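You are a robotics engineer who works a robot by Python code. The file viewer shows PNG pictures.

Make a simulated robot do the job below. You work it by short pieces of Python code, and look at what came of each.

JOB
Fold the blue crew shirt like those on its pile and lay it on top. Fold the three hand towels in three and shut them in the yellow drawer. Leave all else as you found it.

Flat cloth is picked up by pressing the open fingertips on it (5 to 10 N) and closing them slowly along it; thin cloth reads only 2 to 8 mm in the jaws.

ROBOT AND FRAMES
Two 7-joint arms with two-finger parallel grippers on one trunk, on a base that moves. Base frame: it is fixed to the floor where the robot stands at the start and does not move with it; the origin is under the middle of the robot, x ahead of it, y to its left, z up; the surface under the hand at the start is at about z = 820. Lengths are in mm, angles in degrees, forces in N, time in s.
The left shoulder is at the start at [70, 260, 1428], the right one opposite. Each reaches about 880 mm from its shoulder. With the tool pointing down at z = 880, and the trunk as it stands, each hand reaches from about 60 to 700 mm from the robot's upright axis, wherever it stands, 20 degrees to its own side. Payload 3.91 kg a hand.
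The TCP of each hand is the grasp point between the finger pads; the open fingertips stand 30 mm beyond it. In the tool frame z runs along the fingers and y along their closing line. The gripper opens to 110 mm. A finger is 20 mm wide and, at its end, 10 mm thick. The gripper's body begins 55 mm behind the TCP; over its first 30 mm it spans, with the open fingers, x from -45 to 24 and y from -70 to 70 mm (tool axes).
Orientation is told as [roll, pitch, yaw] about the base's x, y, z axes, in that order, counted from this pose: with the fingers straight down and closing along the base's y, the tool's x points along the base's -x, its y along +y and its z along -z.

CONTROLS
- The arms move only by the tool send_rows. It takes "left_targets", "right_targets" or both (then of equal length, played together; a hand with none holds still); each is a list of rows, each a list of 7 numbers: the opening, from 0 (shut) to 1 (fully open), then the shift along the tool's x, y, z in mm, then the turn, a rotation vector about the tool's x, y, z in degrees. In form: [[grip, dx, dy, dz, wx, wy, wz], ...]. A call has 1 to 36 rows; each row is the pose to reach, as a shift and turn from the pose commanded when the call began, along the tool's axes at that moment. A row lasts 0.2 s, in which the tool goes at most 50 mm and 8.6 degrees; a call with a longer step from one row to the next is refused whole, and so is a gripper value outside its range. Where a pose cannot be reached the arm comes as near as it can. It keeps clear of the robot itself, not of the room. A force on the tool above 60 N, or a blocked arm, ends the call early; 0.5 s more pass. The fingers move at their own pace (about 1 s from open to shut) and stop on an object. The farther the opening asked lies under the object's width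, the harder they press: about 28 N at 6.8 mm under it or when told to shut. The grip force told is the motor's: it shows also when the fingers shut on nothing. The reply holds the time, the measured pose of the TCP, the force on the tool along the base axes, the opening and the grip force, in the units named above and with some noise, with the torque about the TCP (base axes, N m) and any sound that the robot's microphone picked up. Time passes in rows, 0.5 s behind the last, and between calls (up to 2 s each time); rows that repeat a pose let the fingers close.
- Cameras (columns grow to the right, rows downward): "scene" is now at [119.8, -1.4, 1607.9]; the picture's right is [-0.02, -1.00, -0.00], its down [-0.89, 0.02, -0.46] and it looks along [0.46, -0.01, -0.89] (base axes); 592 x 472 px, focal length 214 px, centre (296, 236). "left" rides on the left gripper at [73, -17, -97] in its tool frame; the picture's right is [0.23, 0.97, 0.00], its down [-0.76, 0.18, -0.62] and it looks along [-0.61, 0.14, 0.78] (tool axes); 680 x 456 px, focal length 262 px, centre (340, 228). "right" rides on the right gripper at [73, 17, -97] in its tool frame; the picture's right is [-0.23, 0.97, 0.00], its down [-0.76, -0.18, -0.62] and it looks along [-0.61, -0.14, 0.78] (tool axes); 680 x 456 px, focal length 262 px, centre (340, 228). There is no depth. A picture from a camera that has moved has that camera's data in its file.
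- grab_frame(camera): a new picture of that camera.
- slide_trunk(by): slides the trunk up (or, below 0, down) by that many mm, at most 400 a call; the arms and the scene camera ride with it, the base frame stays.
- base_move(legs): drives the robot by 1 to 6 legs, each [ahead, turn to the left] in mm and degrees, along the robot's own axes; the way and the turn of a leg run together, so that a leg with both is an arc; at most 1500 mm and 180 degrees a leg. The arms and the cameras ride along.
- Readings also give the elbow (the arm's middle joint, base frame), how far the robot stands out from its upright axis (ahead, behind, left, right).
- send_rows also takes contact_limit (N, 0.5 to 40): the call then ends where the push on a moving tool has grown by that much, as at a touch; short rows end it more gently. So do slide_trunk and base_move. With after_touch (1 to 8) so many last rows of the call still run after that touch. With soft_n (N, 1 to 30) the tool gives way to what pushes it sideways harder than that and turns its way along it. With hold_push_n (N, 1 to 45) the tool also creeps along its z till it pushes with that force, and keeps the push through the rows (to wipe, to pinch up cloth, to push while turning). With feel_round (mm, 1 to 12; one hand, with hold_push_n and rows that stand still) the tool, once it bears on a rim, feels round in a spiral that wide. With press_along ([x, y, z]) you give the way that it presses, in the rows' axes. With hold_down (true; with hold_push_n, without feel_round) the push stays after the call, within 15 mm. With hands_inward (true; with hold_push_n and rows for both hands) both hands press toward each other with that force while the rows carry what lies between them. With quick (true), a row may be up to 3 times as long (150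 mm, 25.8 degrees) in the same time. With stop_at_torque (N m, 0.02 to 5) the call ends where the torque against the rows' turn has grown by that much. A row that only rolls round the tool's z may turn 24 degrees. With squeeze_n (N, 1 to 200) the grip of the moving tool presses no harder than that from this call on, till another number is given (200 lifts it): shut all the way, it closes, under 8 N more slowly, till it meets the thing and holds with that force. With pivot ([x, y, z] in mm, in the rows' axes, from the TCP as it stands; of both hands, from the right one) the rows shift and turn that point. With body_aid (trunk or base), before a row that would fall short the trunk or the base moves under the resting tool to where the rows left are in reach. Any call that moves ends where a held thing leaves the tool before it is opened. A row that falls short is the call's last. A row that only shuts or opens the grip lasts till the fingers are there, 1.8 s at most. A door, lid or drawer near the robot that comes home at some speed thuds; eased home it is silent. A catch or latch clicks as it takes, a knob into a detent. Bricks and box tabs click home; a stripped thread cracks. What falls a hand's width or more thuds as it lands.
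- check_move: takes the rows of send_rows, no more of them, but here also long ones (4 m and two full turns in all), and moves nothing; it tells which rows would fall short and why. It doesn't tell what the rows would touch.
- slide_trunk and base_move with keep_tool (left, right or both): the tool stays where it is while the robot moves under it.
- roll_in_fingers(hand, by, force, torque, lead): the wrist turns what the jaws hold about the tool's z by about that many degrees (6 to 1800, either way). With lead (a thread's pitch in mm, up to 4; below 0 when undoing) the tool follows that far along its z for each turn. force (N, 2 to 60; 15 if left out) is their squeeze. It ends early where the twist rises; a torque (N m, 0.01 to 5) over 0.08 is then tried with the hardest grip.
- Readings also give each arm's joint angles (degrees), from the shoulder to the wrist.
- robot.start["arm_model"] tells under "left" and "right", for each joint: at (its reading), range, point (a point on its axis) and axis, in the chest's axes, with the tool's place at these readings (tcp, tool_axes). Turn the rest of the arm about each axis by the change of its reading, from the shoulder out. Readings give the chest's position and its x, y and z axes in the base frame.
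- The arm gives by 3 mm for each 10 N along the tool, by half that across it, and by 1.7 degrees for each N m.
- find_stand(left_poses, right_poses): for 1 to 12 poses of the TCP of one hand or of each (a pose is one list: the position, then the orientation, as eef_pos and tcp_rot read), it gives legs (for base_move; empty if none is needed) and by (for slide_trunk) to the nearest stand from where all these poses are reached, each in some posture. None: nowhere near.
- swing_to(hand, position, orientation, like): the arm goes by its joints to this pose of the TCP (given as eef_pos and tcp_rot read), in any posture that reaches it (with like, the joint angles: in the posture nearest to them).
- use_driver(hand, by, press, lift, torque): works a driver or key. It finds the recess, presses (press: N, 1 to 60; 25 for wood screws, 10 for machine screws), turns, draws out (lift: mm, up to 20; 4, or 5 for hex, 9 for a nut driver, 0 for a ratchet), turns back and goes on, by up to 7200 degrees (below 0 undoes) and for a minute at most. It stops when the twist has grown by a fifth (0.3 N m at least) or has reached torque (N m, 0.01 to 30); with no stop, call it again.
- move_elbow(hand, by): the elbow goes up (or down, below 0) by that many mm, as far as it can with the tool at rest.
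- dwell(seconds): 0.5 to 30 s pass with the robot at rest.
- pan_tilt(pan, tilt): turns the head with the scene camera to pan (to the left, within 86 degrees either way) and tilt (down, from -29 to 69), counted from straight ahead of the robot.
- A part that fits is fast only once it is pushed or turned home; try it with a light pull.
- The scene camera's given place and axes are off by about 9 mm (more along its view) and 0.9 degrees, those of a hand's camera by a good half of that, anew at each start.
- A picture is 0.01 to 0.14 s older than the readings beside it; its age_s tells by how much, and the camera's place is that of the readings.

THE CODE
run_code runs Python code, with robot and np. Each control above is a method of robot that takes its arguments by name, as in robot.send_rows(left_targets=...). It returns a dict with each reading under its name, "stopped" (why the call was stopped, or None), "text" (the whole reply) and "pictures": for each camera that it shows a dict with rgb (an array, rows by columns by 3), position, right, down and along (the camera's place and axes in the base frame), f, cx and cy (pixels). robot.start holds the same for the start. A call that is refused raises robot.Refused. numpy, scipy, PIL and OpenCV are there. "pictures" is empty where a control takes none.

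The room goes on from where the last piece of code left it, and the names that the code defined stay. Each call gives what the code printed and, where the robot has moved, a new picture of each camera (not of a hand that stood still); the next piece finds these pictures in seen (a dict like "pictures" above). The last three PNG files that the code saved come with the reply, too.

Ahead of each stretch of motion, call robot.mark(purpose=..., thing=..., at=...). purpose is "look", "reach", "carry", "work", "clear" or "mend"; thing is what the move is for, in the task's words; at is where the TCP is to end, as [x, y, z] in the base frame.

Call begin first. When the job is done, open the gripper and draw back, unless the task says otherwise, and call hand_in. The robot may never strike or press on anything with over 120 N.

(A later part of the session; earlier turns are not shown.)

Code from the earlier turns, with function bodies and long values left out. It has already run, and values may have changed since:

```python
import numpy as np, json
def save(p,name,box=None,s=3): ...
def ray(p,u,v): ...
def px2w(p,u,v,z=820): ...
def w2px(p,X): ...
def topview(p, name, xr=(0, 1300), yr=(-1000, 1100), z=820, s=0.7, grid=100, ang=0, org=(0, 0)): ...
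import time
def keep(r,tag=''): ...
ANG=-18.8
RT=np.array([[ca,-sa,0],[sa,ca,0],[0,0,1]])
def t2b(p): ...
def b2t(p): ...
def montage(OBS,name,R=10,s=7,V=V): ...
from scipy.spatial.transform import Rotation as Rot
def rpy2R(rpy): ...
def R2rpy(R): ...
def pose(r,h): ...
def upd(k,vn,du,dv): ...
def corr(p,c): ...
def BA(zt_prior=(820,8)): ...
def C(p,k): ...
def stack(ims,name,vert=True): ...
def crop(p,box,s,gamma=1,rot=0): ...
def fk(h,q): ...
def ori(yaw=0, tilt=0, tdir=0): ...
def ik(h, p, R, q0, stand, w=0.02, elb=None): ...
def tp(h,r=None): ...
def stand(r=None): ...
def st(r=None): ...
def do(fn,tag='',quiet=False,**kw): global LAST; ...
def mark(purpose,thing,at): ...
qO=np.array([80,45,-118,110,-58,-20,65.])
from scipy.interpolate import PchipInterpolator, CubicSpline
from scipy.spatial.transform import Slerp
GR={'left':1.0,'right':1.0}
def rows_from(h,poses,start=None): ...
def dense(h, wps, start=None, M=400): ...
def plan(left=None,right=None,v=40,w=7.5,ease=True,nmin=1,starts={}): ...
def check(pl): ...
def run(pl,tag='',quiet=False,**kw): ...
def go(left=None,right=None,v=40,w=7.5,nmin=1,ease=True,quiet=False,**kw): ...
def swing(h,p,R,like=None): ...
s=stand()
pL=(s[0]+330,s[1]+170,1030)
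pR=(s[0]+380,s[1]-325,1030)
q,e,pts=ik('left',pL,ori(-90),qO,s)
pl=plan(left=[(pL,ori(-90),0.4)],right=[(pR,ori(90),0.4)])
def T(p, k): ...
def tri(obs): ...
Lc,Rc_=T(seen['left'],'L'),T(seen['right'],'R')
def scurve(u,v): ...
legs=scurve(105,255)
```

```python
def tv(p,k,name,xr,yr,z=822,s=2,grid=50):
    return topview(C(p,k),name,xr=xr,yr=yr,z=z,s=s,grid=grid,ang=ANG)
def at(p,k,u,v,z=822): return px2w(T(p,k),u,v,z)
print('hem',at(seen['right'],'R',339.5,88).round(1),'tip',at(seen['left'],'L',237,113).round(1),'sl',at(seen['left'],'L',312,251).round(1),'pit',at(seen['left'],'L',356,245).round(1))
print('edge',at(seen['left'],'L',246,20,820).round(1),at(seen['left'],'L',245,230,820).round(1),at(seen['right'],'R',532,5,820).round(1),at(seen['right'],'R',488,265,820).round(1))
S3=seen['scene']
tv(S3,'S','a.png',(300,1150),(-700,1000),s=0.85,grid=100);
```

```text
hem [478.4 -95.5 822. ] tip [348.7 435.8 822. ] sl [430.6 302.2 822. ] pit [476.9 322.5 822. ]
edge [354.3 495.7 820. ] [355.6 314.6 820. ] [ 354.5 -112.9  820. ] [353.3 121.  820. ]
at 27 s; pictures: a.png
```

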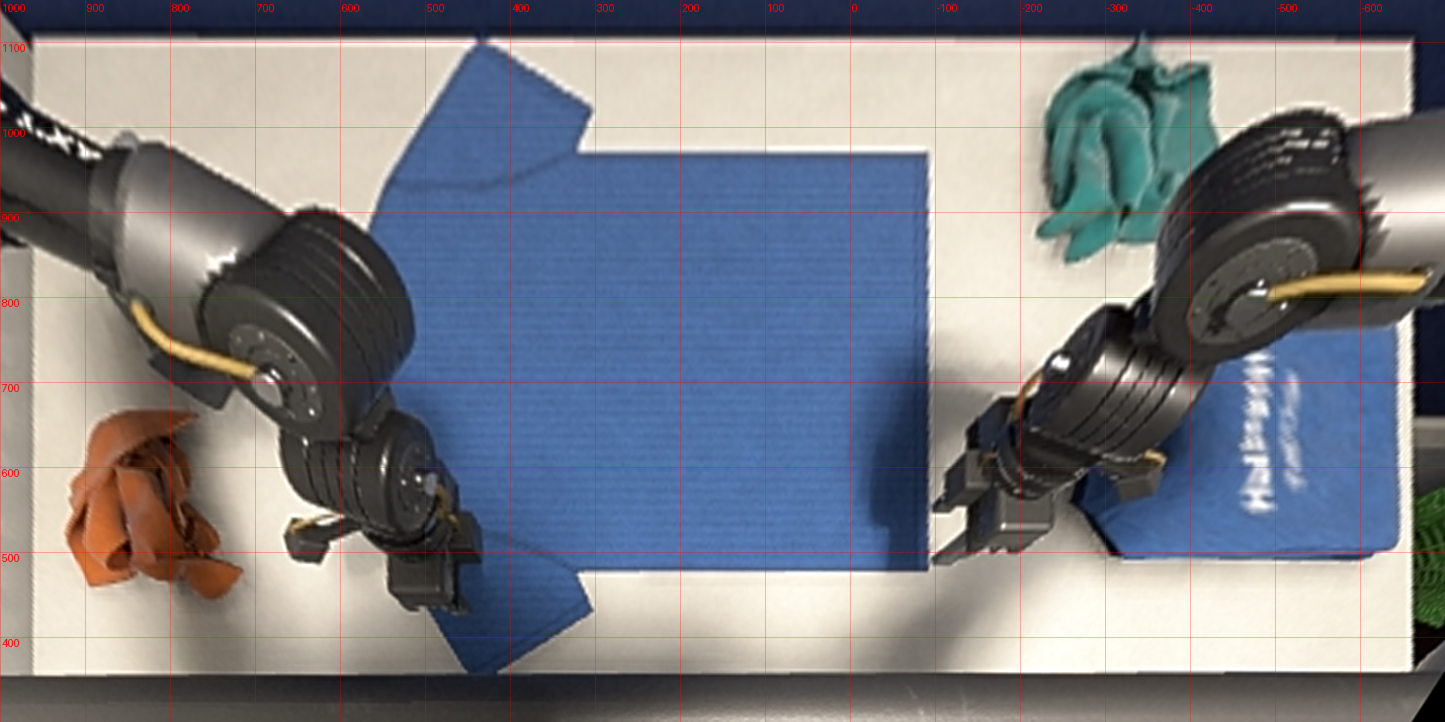

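```python
mark('reach','blue crew shirt',(386,425,852))
go(left=[((392,426,885),ori(-90)),((386,425,857),)],right=[((503,-70,885),ori(90)),((507,-71,857),)],v=35)
def pinch(hands,F=7,pre=4,n=6,post=3,**kw):
    rows={h+'_targets':[[GR[h],0,0,0,0,0,0]]*pre+[[GR[h]*(1-(i+1)/n),0,0,0,0,0,0] for i in range(n)]+[[0,0,0,0,0,0,0]]*post for h in hands}
    r=do('send_rows','pinch',hold_push_n=F,**rows,**kw)
    for h in hands: GR[h]=0
    return r
t=time.time()
pinch(['left','right'],pre=5); print(time.time()-t)
```

```text
t 27.9 stopped None stand [ 101.3  259.7    0.3 1334.7]
  left [385.1 425.2 857.1] [ -0.2  -0.1 -89.8] F [-0.1  0.5  0.3] gap 43.0 gf 0.1 elb [ 509.  617. 1194.] q [70.0, 19.0, -121.0, 125.0, -69.0, -37.0, 105.0]
  right [506.4 -71.2 857.1] [ 0.  -0.1 90.2] F [-0.1 -0.1  0. ] gap 43.0 gf 0.1 elb [ 441. -256. 1255.] q [76.0, 47.0, -119.0, 108.0, -55.0, -20.0, 58.0]
   left joints allow a turn about the tool's z of: [280.0, -70.0] | right joints allow a turn about the tool's z of: [120.0, -230.0]
t 36.8 stopped None stand [ 100.6  259.7    0.3 1334.6]
  left [385.4 425.2 852.5] [ -0.   -0.3 -89.9] F [-0.3 -0.4  5.9] gap 3.5 gf 28.2 elb [ 507.  621. 1190.] q [69.0, 19.0, -121.0, 124.0, -68.0, -37.0, 103.0]
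  right [506.6 -70.7 852.5] [-0.3 -0.1 89.9] F [-0.1 -0.7  5.9] gap 5.7 gf 4.3 elb [ 441. -255. 1250.] q [76.0, 46.0, -118.0, 108.0, -55.0, -21.0, 57.0]
   left joints allow a turn about the tool's z of: [280.0, -70.0] | right joints allow a turn about the tool's z of: [120.0, -230.0]
163.1612868309021
at 37 s; pictures: scene, right, left
```

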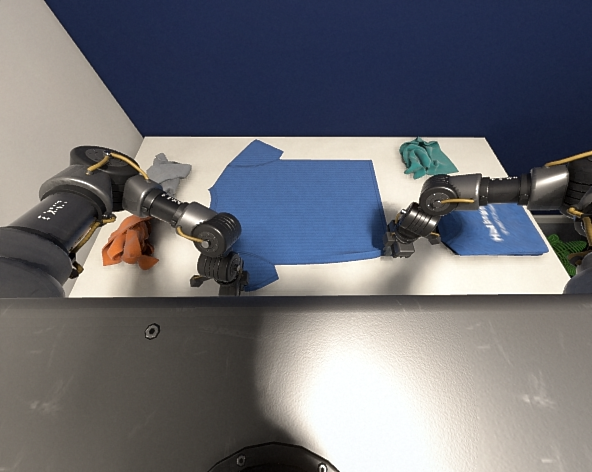

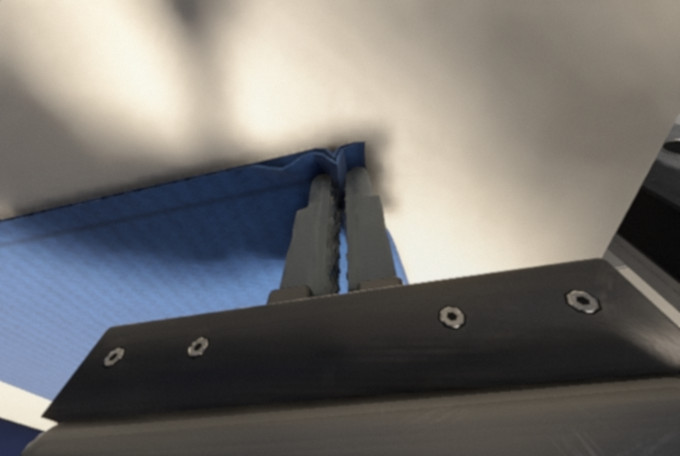

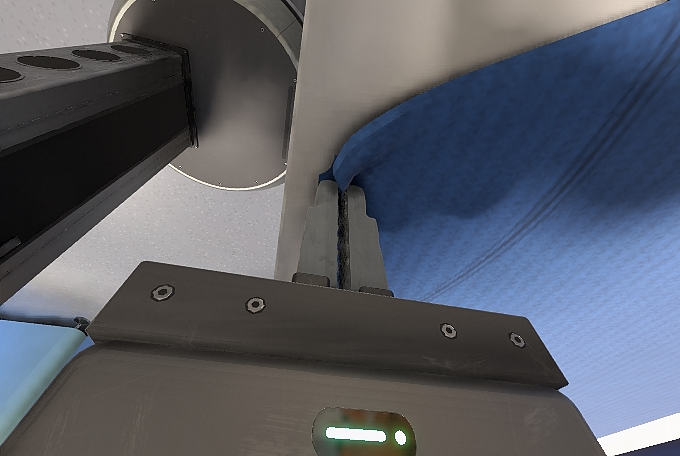

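```python
g=robot.grab_frame(camera='scene'); st(g)
tv(g['pictures']['scene'],'S','a.png',(330,1150),(-200,700),s=1.4,grid=50);
stack([crop(seen['right'],(240,100,440,300),3.5,0.7),crop(seen['left'],(240,100,440,300),3.5,0.7)],'b.png',False)
```

```text
Traceback (most recent call last):
  File "code18", line 2, in <module>
    g=robot.grab_frame(camera='scene'); st(g)
                                        ~~^^^
  File "code10", line 33, in st
    print('t',r['time'],'stopped',r['stopped'],'stand',stand(r).round(1))
              ~^^^^^^^^
KeyError: 'time'
at 37 s; pictures: none, as the robot has not moved
```

```python
print(g.keys(),g['text'][:600])
tv(g['pictures']['scene'],'S','a.png',(330,1150),(-200,700),s=1.4,grid=50);
stack([crop(seen['right'],(240,100,440,300),3.5,0.7),crop(seen['left'],(240,100,440,300),3.5,0.7)],'b.png',False)
```

```text
dict_keys(['stopped', 'text', 'taken', 'pictures']) taken
at 37 s; pictures: a.png, b.png
```

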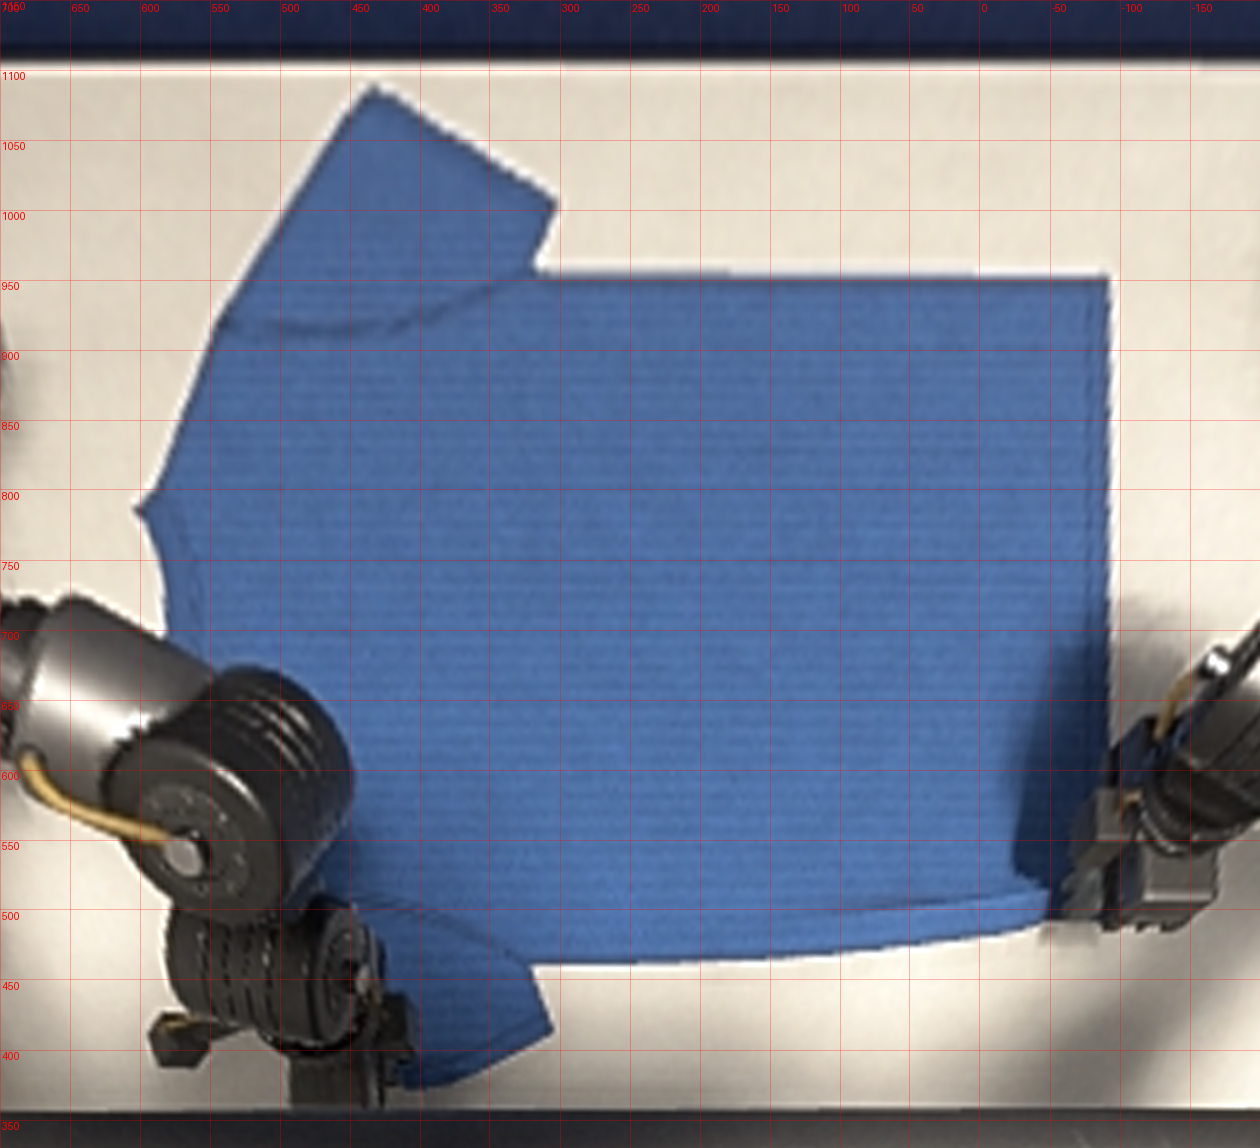

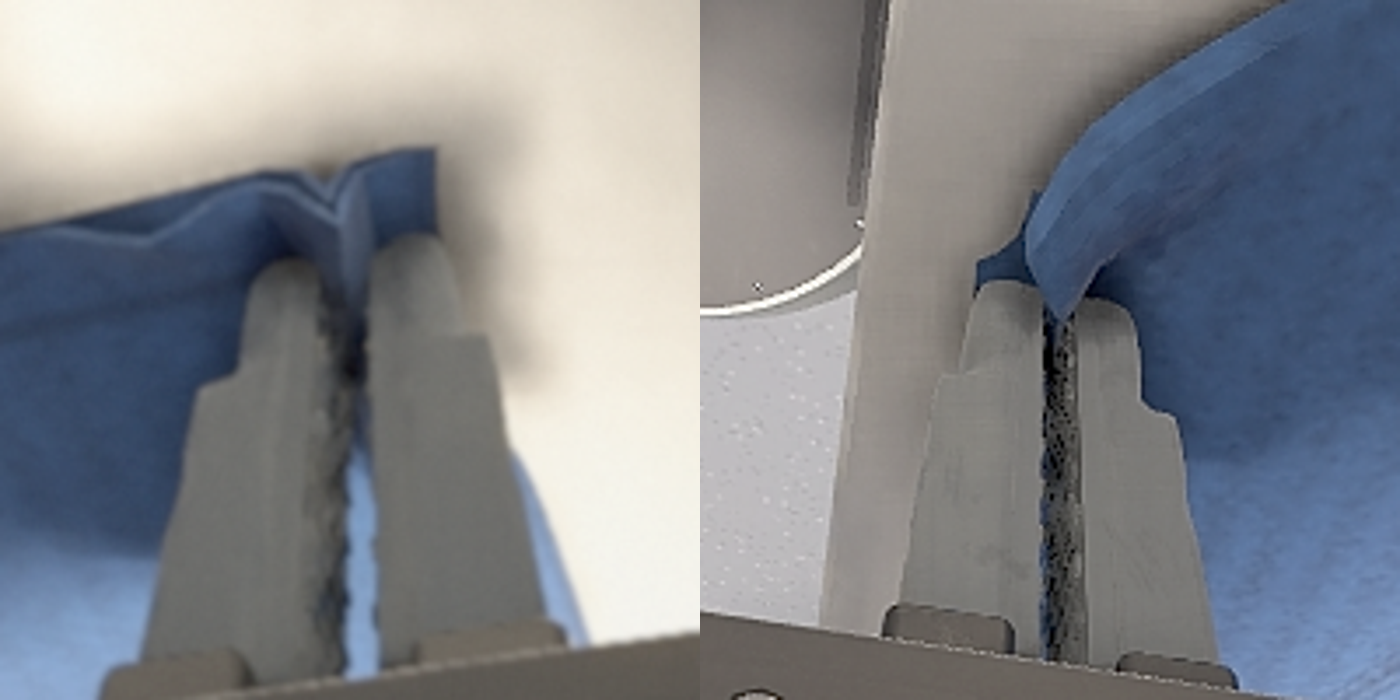

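```python
def arc(h,end,H,n=10,R1=None,z0=None):
    p0,R0=tp(h); end=np.array(end,float); out=[]
    sl=Slerp([0,1],Rot.from_matrix([R0,R0 if R1 is None else R1]))
    for a in np.linspace(0,np.pi,n+1)[1:]:
        f=(1-np.cos(a))/2; p=p0+(end-p0)*f; p[2]+=H*np.sin(a)
        out.append((p,sl(a/np.pi).as_matrix()))
    return out
pl=plan(left=arc('left',(747,425,863),160),right=arc('right',(626,-71,863),52),v=30)
check(pl)
mark('work','blue crew shirt',(747,425,863))
t=time.time(); run(pl); print(time.time()-t)
```

```text
check n=20: every row is in reach
t 41.3 stopped None stand [ 100.5  259.6    0.4 1338. ]
  left [747.2 424.2 861.6] [ -0.1  -0.2 -89.9] F [-0.9 -0.2  2. ] gap 3.5 gf 28.1 elb [ 532.  480. 1228.] q [76.0, -3.0, -129.0, 30.0, -56.0, 24.0, 44.0]
  right [625.8 -71.4 860.6] [-0.2 -0.1 89.8] F [0.5 0.1 1.8] gap 5.6 gf 4.1 elb [ 483. -202. 1259.] q [78.0, 37.0, -116.0, 82.0, -56.0, -5.0, 46.0]
   left joints allow a turn about the tool's z of: [230.0, -140.0] | right joints allow a turn about the tool's z of: [140.0, -230.0]
77.51286816596985
at 41 s; pictures: scene, right, left
```

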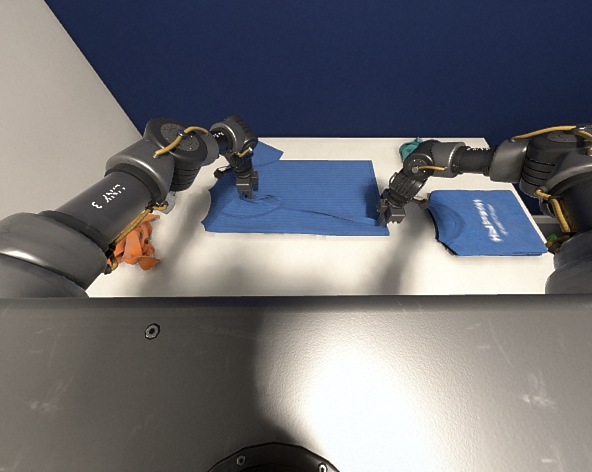

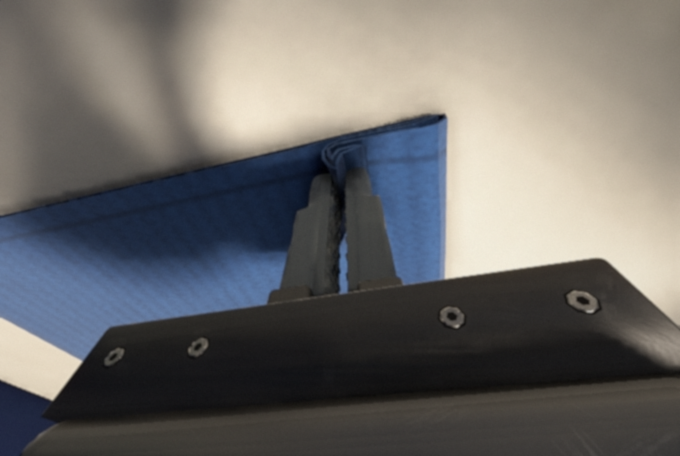

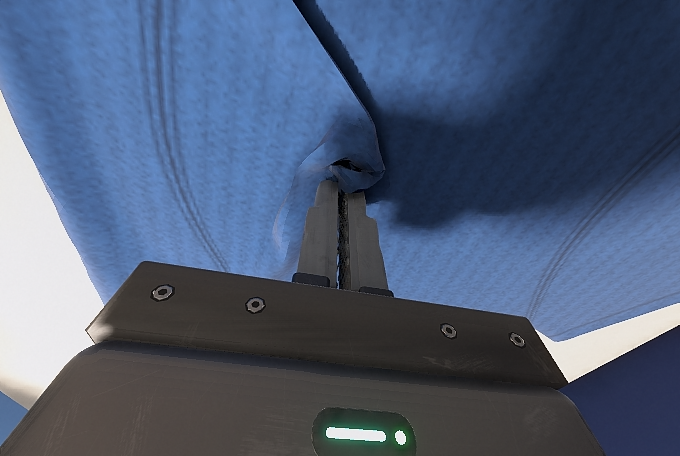

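```python
tv(seen['scene'],'S','a.png',(480,1150),(-200,700),s=1.6,grid=50,z=825);
```

```text
at 41 s; pictures: a.png
```

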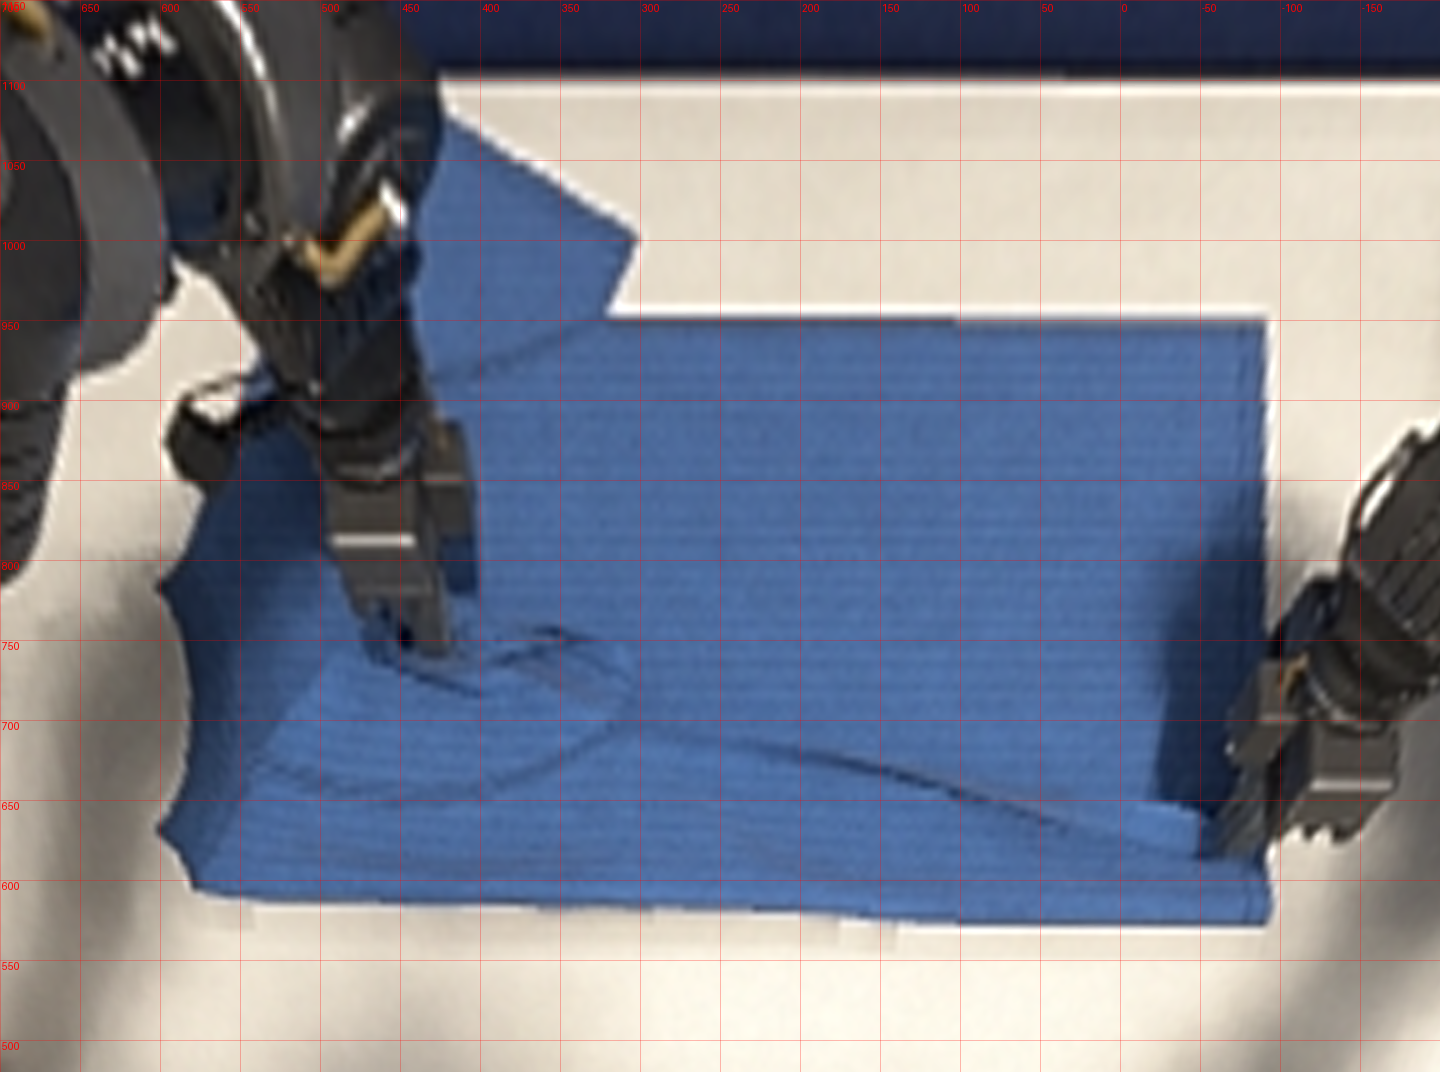

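```python
def lin(a,b,n): return [(np.array(a,float)+(np.array(b,float)-np.array(a,float))*(i+1)/n,) for i in range(n)]
Lw=[((660,425,945),),((585,425,1003),),((548,425,1003),),((590,425,995),),((665,425,925),),((735,425,865),)]
Rw=[((600,-71,885),),((572,-71,900),),((556,-71,899),),((575,-71,897),),((597,-71,880),),((619,-71,863),)]
pl=plan(left=Lw,right=Rw,v=30); check(pl)
mark('mend','blue crew shirt',(735,425,865))
run(pl)
g=robot.grab_frame(camera='scene')
tv(g['pictures']['scene'],'S','a.png',(480,1150),(-200,700),s=1.6,grid=50,z=825);
```

```text
check n=18: every row is in reach
t 45.4 stopped None stand [ 100.8  259.5    0.3 1337.4]
  left [734.8 425.1 864.3] [  0.    0.1 -90. ] F [-0.6  0.1  0.1] gap 3.6 gf 27.8 elb [ 537.  506. 1238.] q [77.0, 2.0, -123.0, 39.0, -58.0, 16.0, 46.0]
  right [618.9 -71.1 862.7] [-0.1 -0.2 89.8] F [-0.6  0.2  0.7] gap 5.7 gf 3.9 elb [ 479. -208. 1260.] q [78.0, 38.0, -115.0, 84.0, -57.0, -6.0, 47.0]
   left joints allow a turn about the tool's z of: [240.0, -160.0] | right joints allow a turn about the tool's z of: [130.0, -230.0]
at 46 s; pictures: scene, right, left, a.png
```

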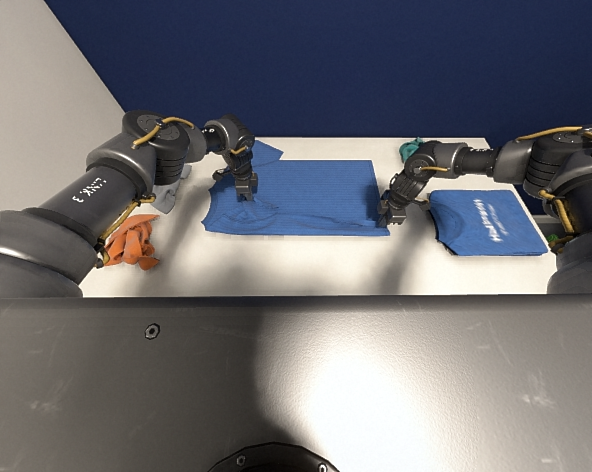

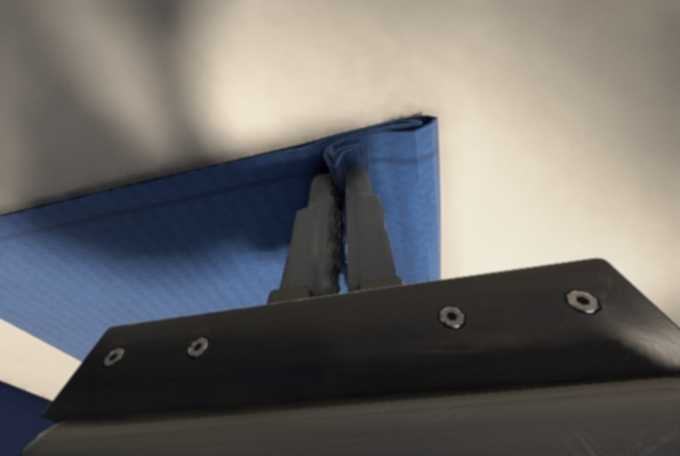

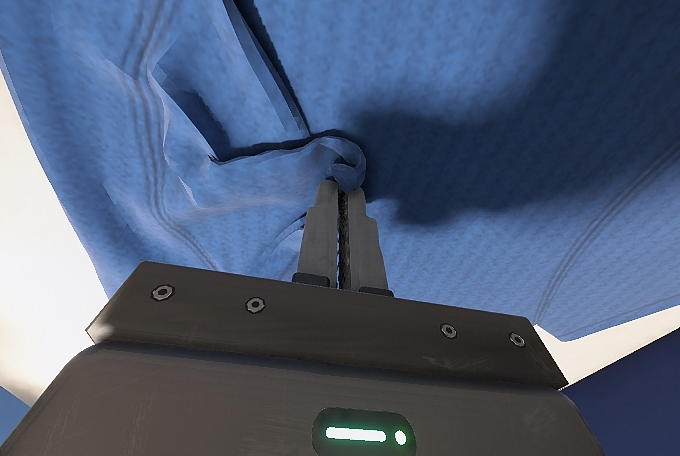

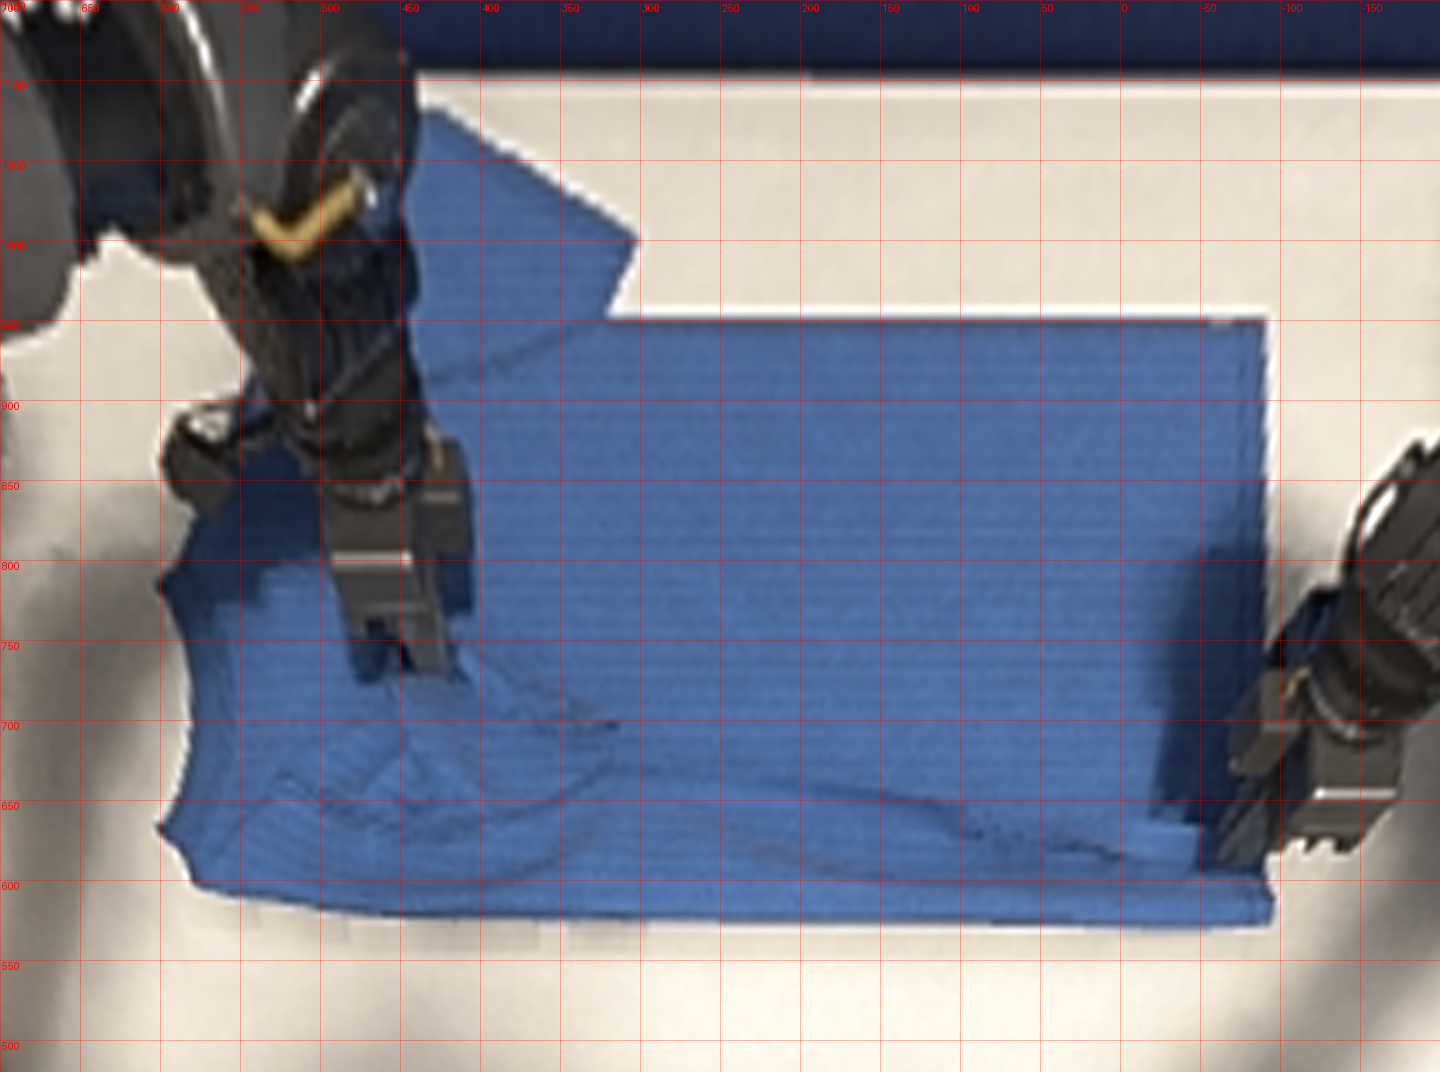

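```python
mark('clear','blue crew shirt',(790,425,930))
Lw=[((745,423,866),None,0),((756,423,868),None,0.2),((768,423,868),None,0.3),((790,423,872),None,0.3),((795,423,940),None,0.32)]
Rw=[((622,-71,864),None,0),((632,-71,866),None,0.2),((645,-71,866),None,0.3),((672,-71,868),None,0.3),((690,-71,940),None,0.32)]
pl=plan(left=Lw,right=Rw,v=8,ease=False)
for h in pl: pl[h]=pl[h][:9]+pl[h][10::3]+pl[h][-1:]
check(pl); run(pl)
g=robot.grab_frame(camera='scene')
tv(g['pictures']['scene'],'S','a.png',(480,1150),(-200,700),s=1.6,grid=50,z=825);
```

```text
check n=13: left hand would fall short: row 5, 6, 7, 8, 9, 10, 11, 12, 13 (row 5: joint 3 at its end (1 is at the shoulder); short by 4.0 mm and 0.0 degrees; another posture of the arm reaches the last pose; with body_aid the robot looks for a place from which the rows are in reach)
t 47.4 stopped None stand [ 101.5  260.     0.4 1337.4]
  left [767.6 422.6 867.5] [ -0.1  -0.1 -89.9] F [-0.3  0.3 -0.2] gap 33.3 gf 0.1 elb [ 520.  446. 1209.] q [74.0, -9.0, -147.0, 17.0, -48.0, 42.0, 51.0]
  right [648.6 -71.  866.1] [-0.  -0.1 89.9] F [-0.2 -0.2  0. ] gap 33.4 gf 0.0 elb [ 491. -190. 1260.] q [79.0, 34.0, -115.0, 77.0, -57.0, -2.0, 44.0]
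   left hand out of reach, approached as far as the arm can: row 5 (row 5: joint 3 at its end (1 is at the shoulder); short by 4.0 mm and 0.0 degrees) | left joints allow a turn about the tool's z of: [220.0, -120.0] | right joints allow a turn about the tool's z of: [140.0, -230.0]
at 48 s; pictures: scene, right, left, a.png
```

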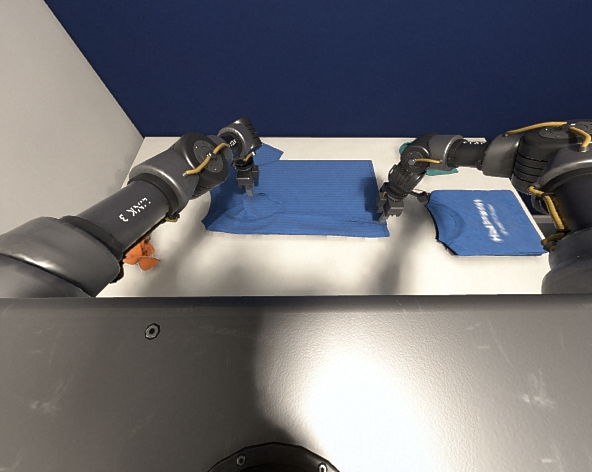

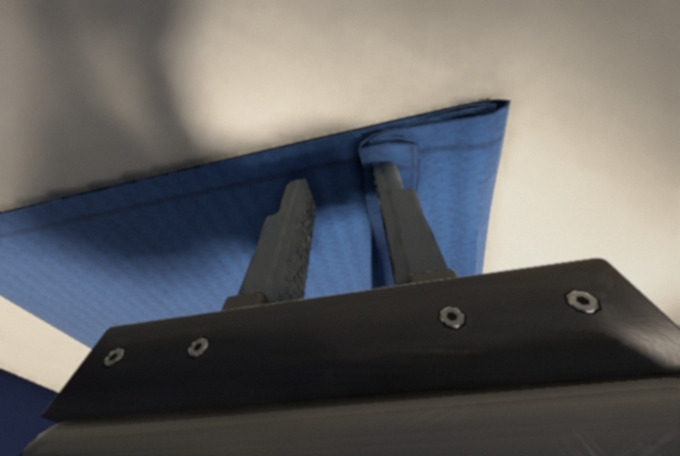

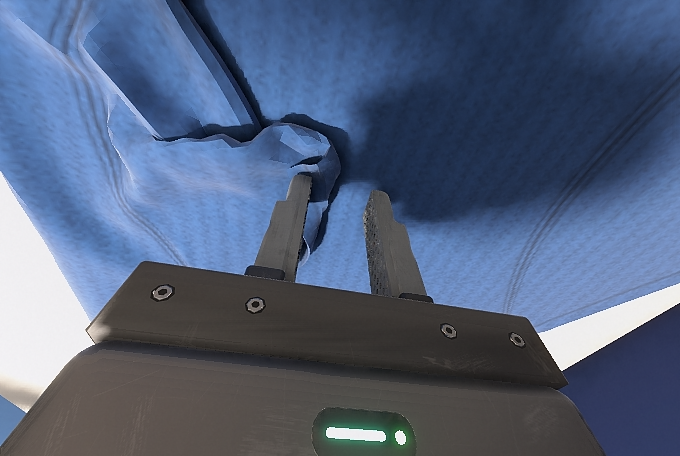

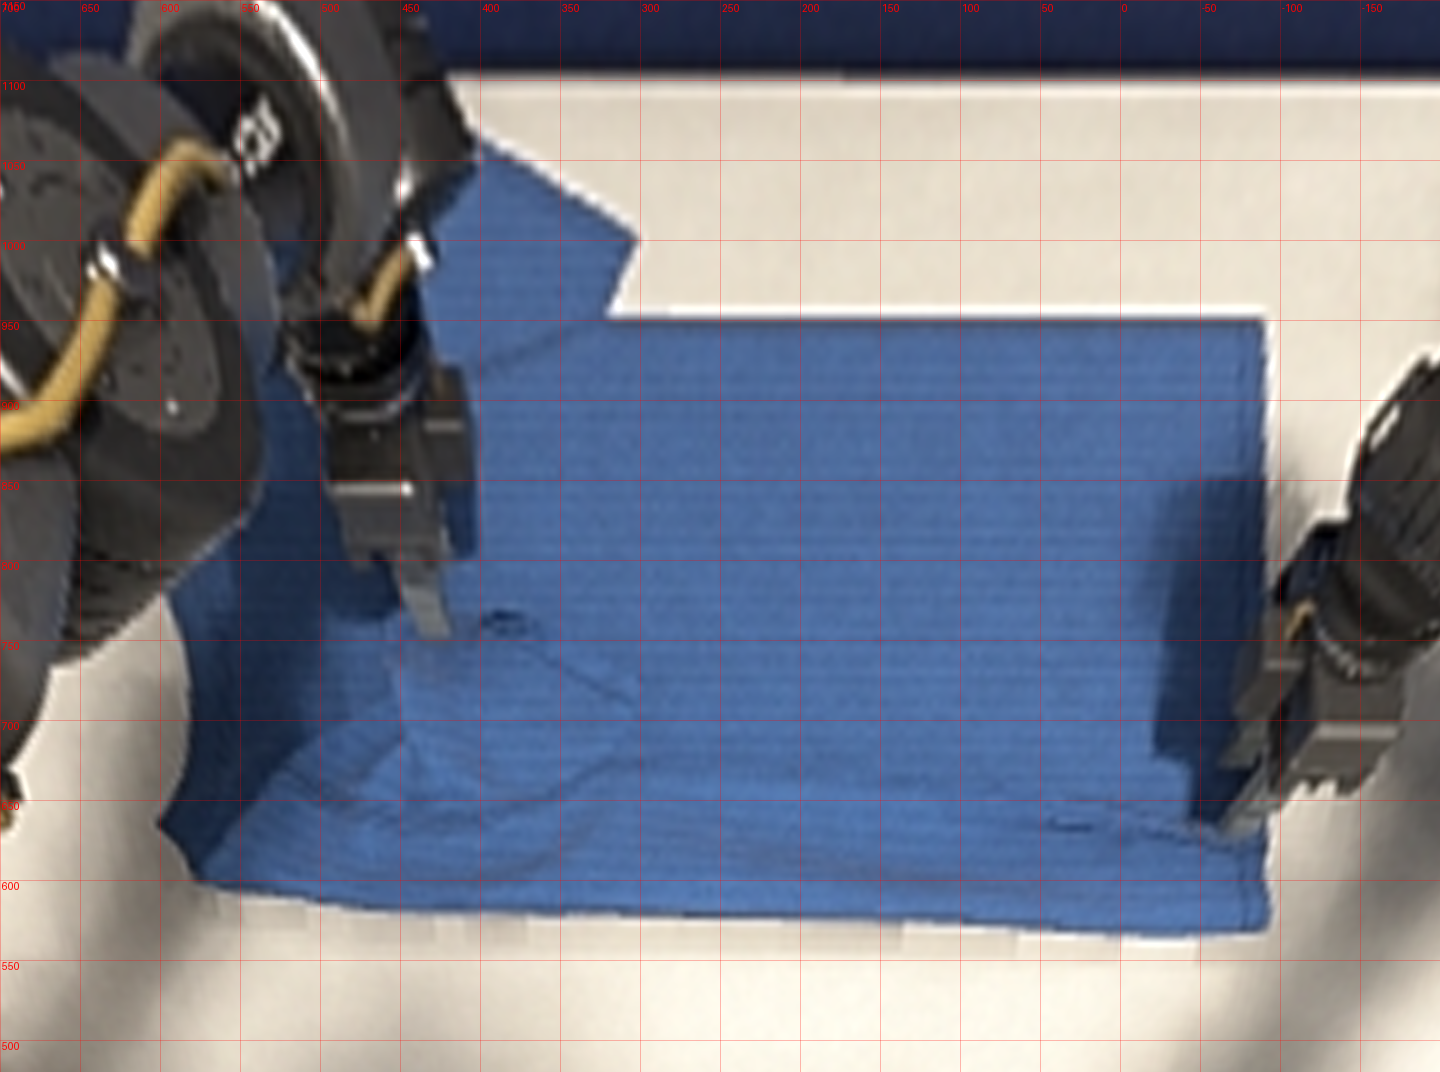

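```python
def check(pl,must=True):
    n=len(next(iter(pl.values()))); sel=list(range(n)) if n<=36 else [int(round(x)) for x in np.linspace(0,n-1,36)]
    r=robot.check_move(**{h+'_targets':rows_from(h,[ps[i] for i in sel]) for h,ps in pl.items()})
    ok='every row is in reach' in r['text']
    print('check n=%d:'%n,r['text'][:700])
    if must and not ok: raise RuntimeError('not in reach')
    return ok
def run(pl,tag='',quiet=False,chk=True,**kw):
    if chk: check(pl)
    n=len(next(iter(pl.values()))); i=0
    while i<n:
        m=min(36,n-i)
        r=do('send_rows',tag,quiet=quiet,**{h+'_targets':rows_from(h,ps[i:i+m]) for h,ps in pl.items()},**kw)
        for h,ps in pl.items(): GR[h]=ps[i+m-1][2]
        i+=m
        if r['stopped'] or 'out of reach' in r['text']: break
    return r
def cat(*pls): return {h:sum((p[h] for p in pls),[]) for h in pls[0]}
def ends(pl): return {h:(ps[-1][0],ps[-1][1]) for h,ps in pl.items()}
def seq(*segs):
    # each seg: dict(left=,right=,v=,w=,ease=,nmin=)
    out=[];starts={};g0=dict(GR)
    for sg in segs:
        p=plan(starts=starts,**sg); out.append(p); starts=ends(p)
        for h in p: GR[h]=p[h][-1][2]
    GR.update(g0); return cat(*out)
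pl=seq(dict(left=[((808,421,868),ori(-90,17))],right=[((700,-71,863),)],v=12,ease=False),
       dict(left=[((790,425,950),ori(-90,17),0.32)],right=[((705,-71,945),None,0.25)],v=30))
run(pl)
g=robot.grab_frame(camera='scene')
tv(g['pictures']['scene'],'S','a.png',(480,1150),(-200,700),s=1.6,grid=50,z=825);
```

```text
check n=10: every row is in reach
t 50.2 stopped None stand [ 101.5  259.9    0.3 1338.3]
  left [789.6 425.1 950.7] [ 17.    0.1 -89.9] F [ 0.9 -1.  -0.1] gap 36.3 gf 0.1 elb [ 547.  560. 1302.] q [87.0, 10.0, -117.0, 59.0, -54.0, -3.0, 53.0]
  right [705.  -70.6 944.6] [-0.1 -0.2 89.9] F [-0.   0.1 -0.1] gap 28.7 gf 0.0 elb [ 511. -167. 1308.] q [87.0, 31.0, -115.0, 69.0, -64.0, 7.0, 41.0]
   left joints allow a turn about the tool's z of: [240.0, -320.0] | right joints allow a turn about the tool's z of: [140.0, -230.0]
at 50 s; pictures: scene, right, left, a.png
```

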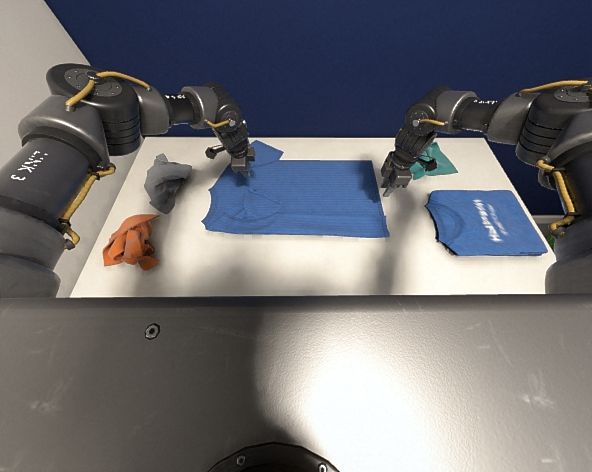

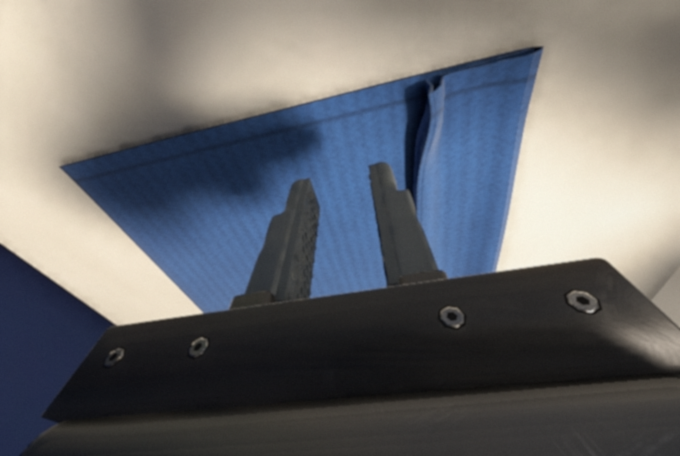

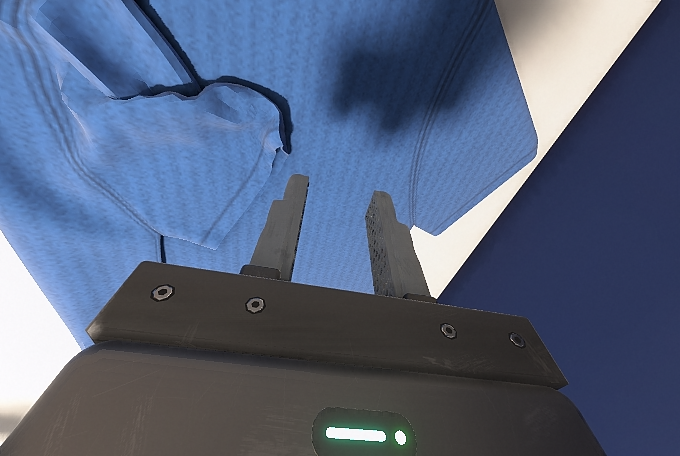

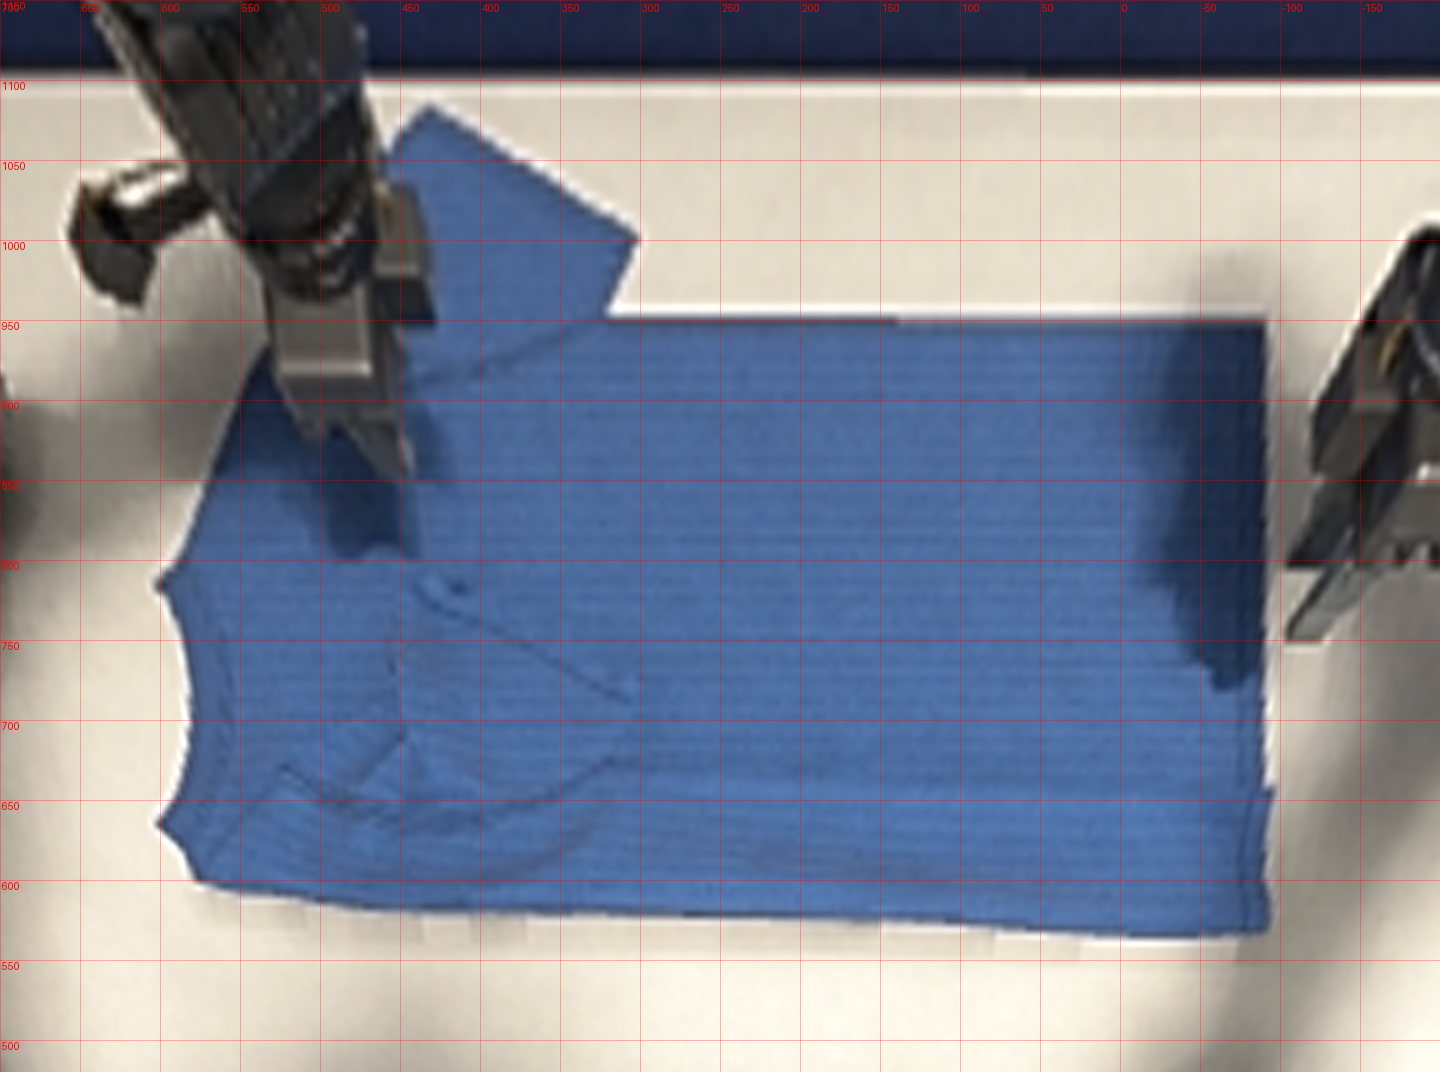

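```python
mark('reach','blue crew shirt',(1040,423,890))
do('base_move',legs=[[195,-0.3]])
do('slide_trunk',by=-55)
go(left=[((1035,424,893),ori(0,35),0.29)],right=[((925,-72,885),ori(90),0.33)],v=30)
```

```text
t 52.5 stopped None stand [ 295.7  259.9    0.  1338.3]
  left [984.8 423.  950.9] [ 17.    0.1 -90.1] F [ 0.3 -0.6 -1. ] gap 36.3 gf 0.1 elb [ 742.  559. 1301.] q [87.0, 10.0, -118.0, 59.0, -54.0, -2.0, 53.0]
  right [898.4 -72.1 945. ] [-0.1 -0.2 89.8] F [-0.1  0.2  0.2] gap 28.7 gf 0.1 elb [ 706. -168. 1308.] q [87.0, 30.0, -115.0, 69.0, -64.0, 7.0, 41.0]
t 53.7 stopped None stand [ 296.1  260.     0.  1282.8]
  left [985.1 423.  896.7] [ 17.    0.1 -90.1] F [ 0.7 -1.   0.2] gap 36.3 gf 0.0 elb [ 742.  559. 1247.] q [87.0, 10.0, -117.0, 59.0, -54.0, -3.0, 53.0]
  right [898.5 -72.3 890.3] [-0.1 -0.2 89.8] F [-0.2  0.2  0.1] gap 28.7 gf 0.1 elb [ 705. -169. 1254.] q [87.0, 31.0, -115.0, 69.0, -64.0, 7.0, 41.0]
check n=14: every row is in reach
t 57.3 stopped None stand [ 296.8  259.9    0.  1283.1]
  left [1035.2  423.8  891.7] [  0.1 -35.   -0. ] F [ 1.8 -2.  -0.6] gap 33.3 gf 0.0 elb [ 721.  594. 1170.] q [72.0, 16.0, -90.0, 58.0, -46.0, -33.0, 119.0]
  right [925.6 -71.4 884.5] [ 0.  -0.2 89.7] F [0.  0.  0.1] gap 34.6 gf 0.1 elb [ 717. -139. 1245.] q [86.0, 26.0, -117.0, 58.0, -64.0, 12.0, 36.0]
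   left joints allow a turn about the tool's z of: [330.0, -200.0] | right joints allow a turn about the tool's z of: [150.0, -220.0]
at 57 s; pictures: scene, right, left
```

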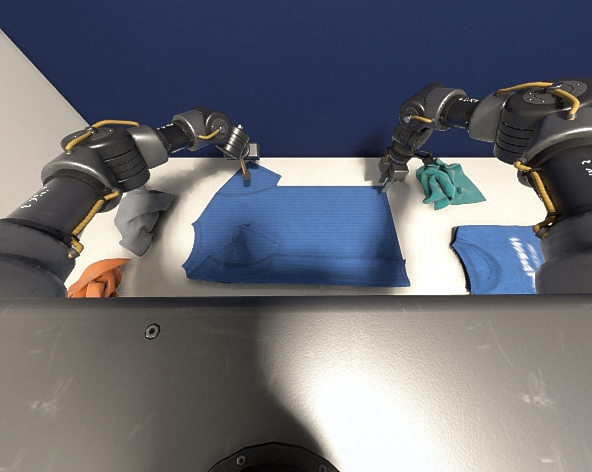

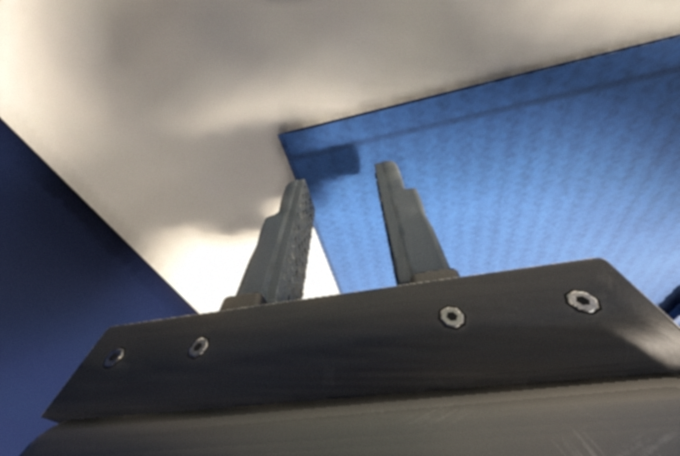

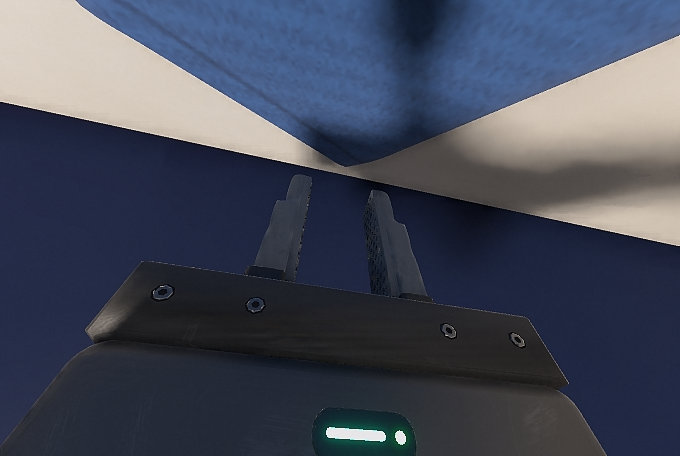

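```python
print('hem',at(seen['right'],'R',278,134).round(1),'tip',at(seen['left'],'L',345,166).round(1),at(seen['left'],'L',368,162).round(1),'cuff',at(seen['left'],'L',80,6).round(1),'top',at(seen['left'],'L',678,36).round(1))
print('edge',at(seen['left'],'L',2,103,820).round(1),at(seen['left'],'L',678,245,820).round(1))
tv(seen['scene'],'S','a.png',(480,1150),(-200,700),s=1.6,grid=50,z=825);
```

```text
hem [958.1 -97.5 822. ] tip [1091.   431.3  822. ] [1078.7  446.1  822. ] cuff [1011.9  301.   822. ] top [959.2 523.  822. ]
edge [1109.2  186.6  820. ] [1107.7  792.   820. ]
at 57 s; pictures: a.png
```

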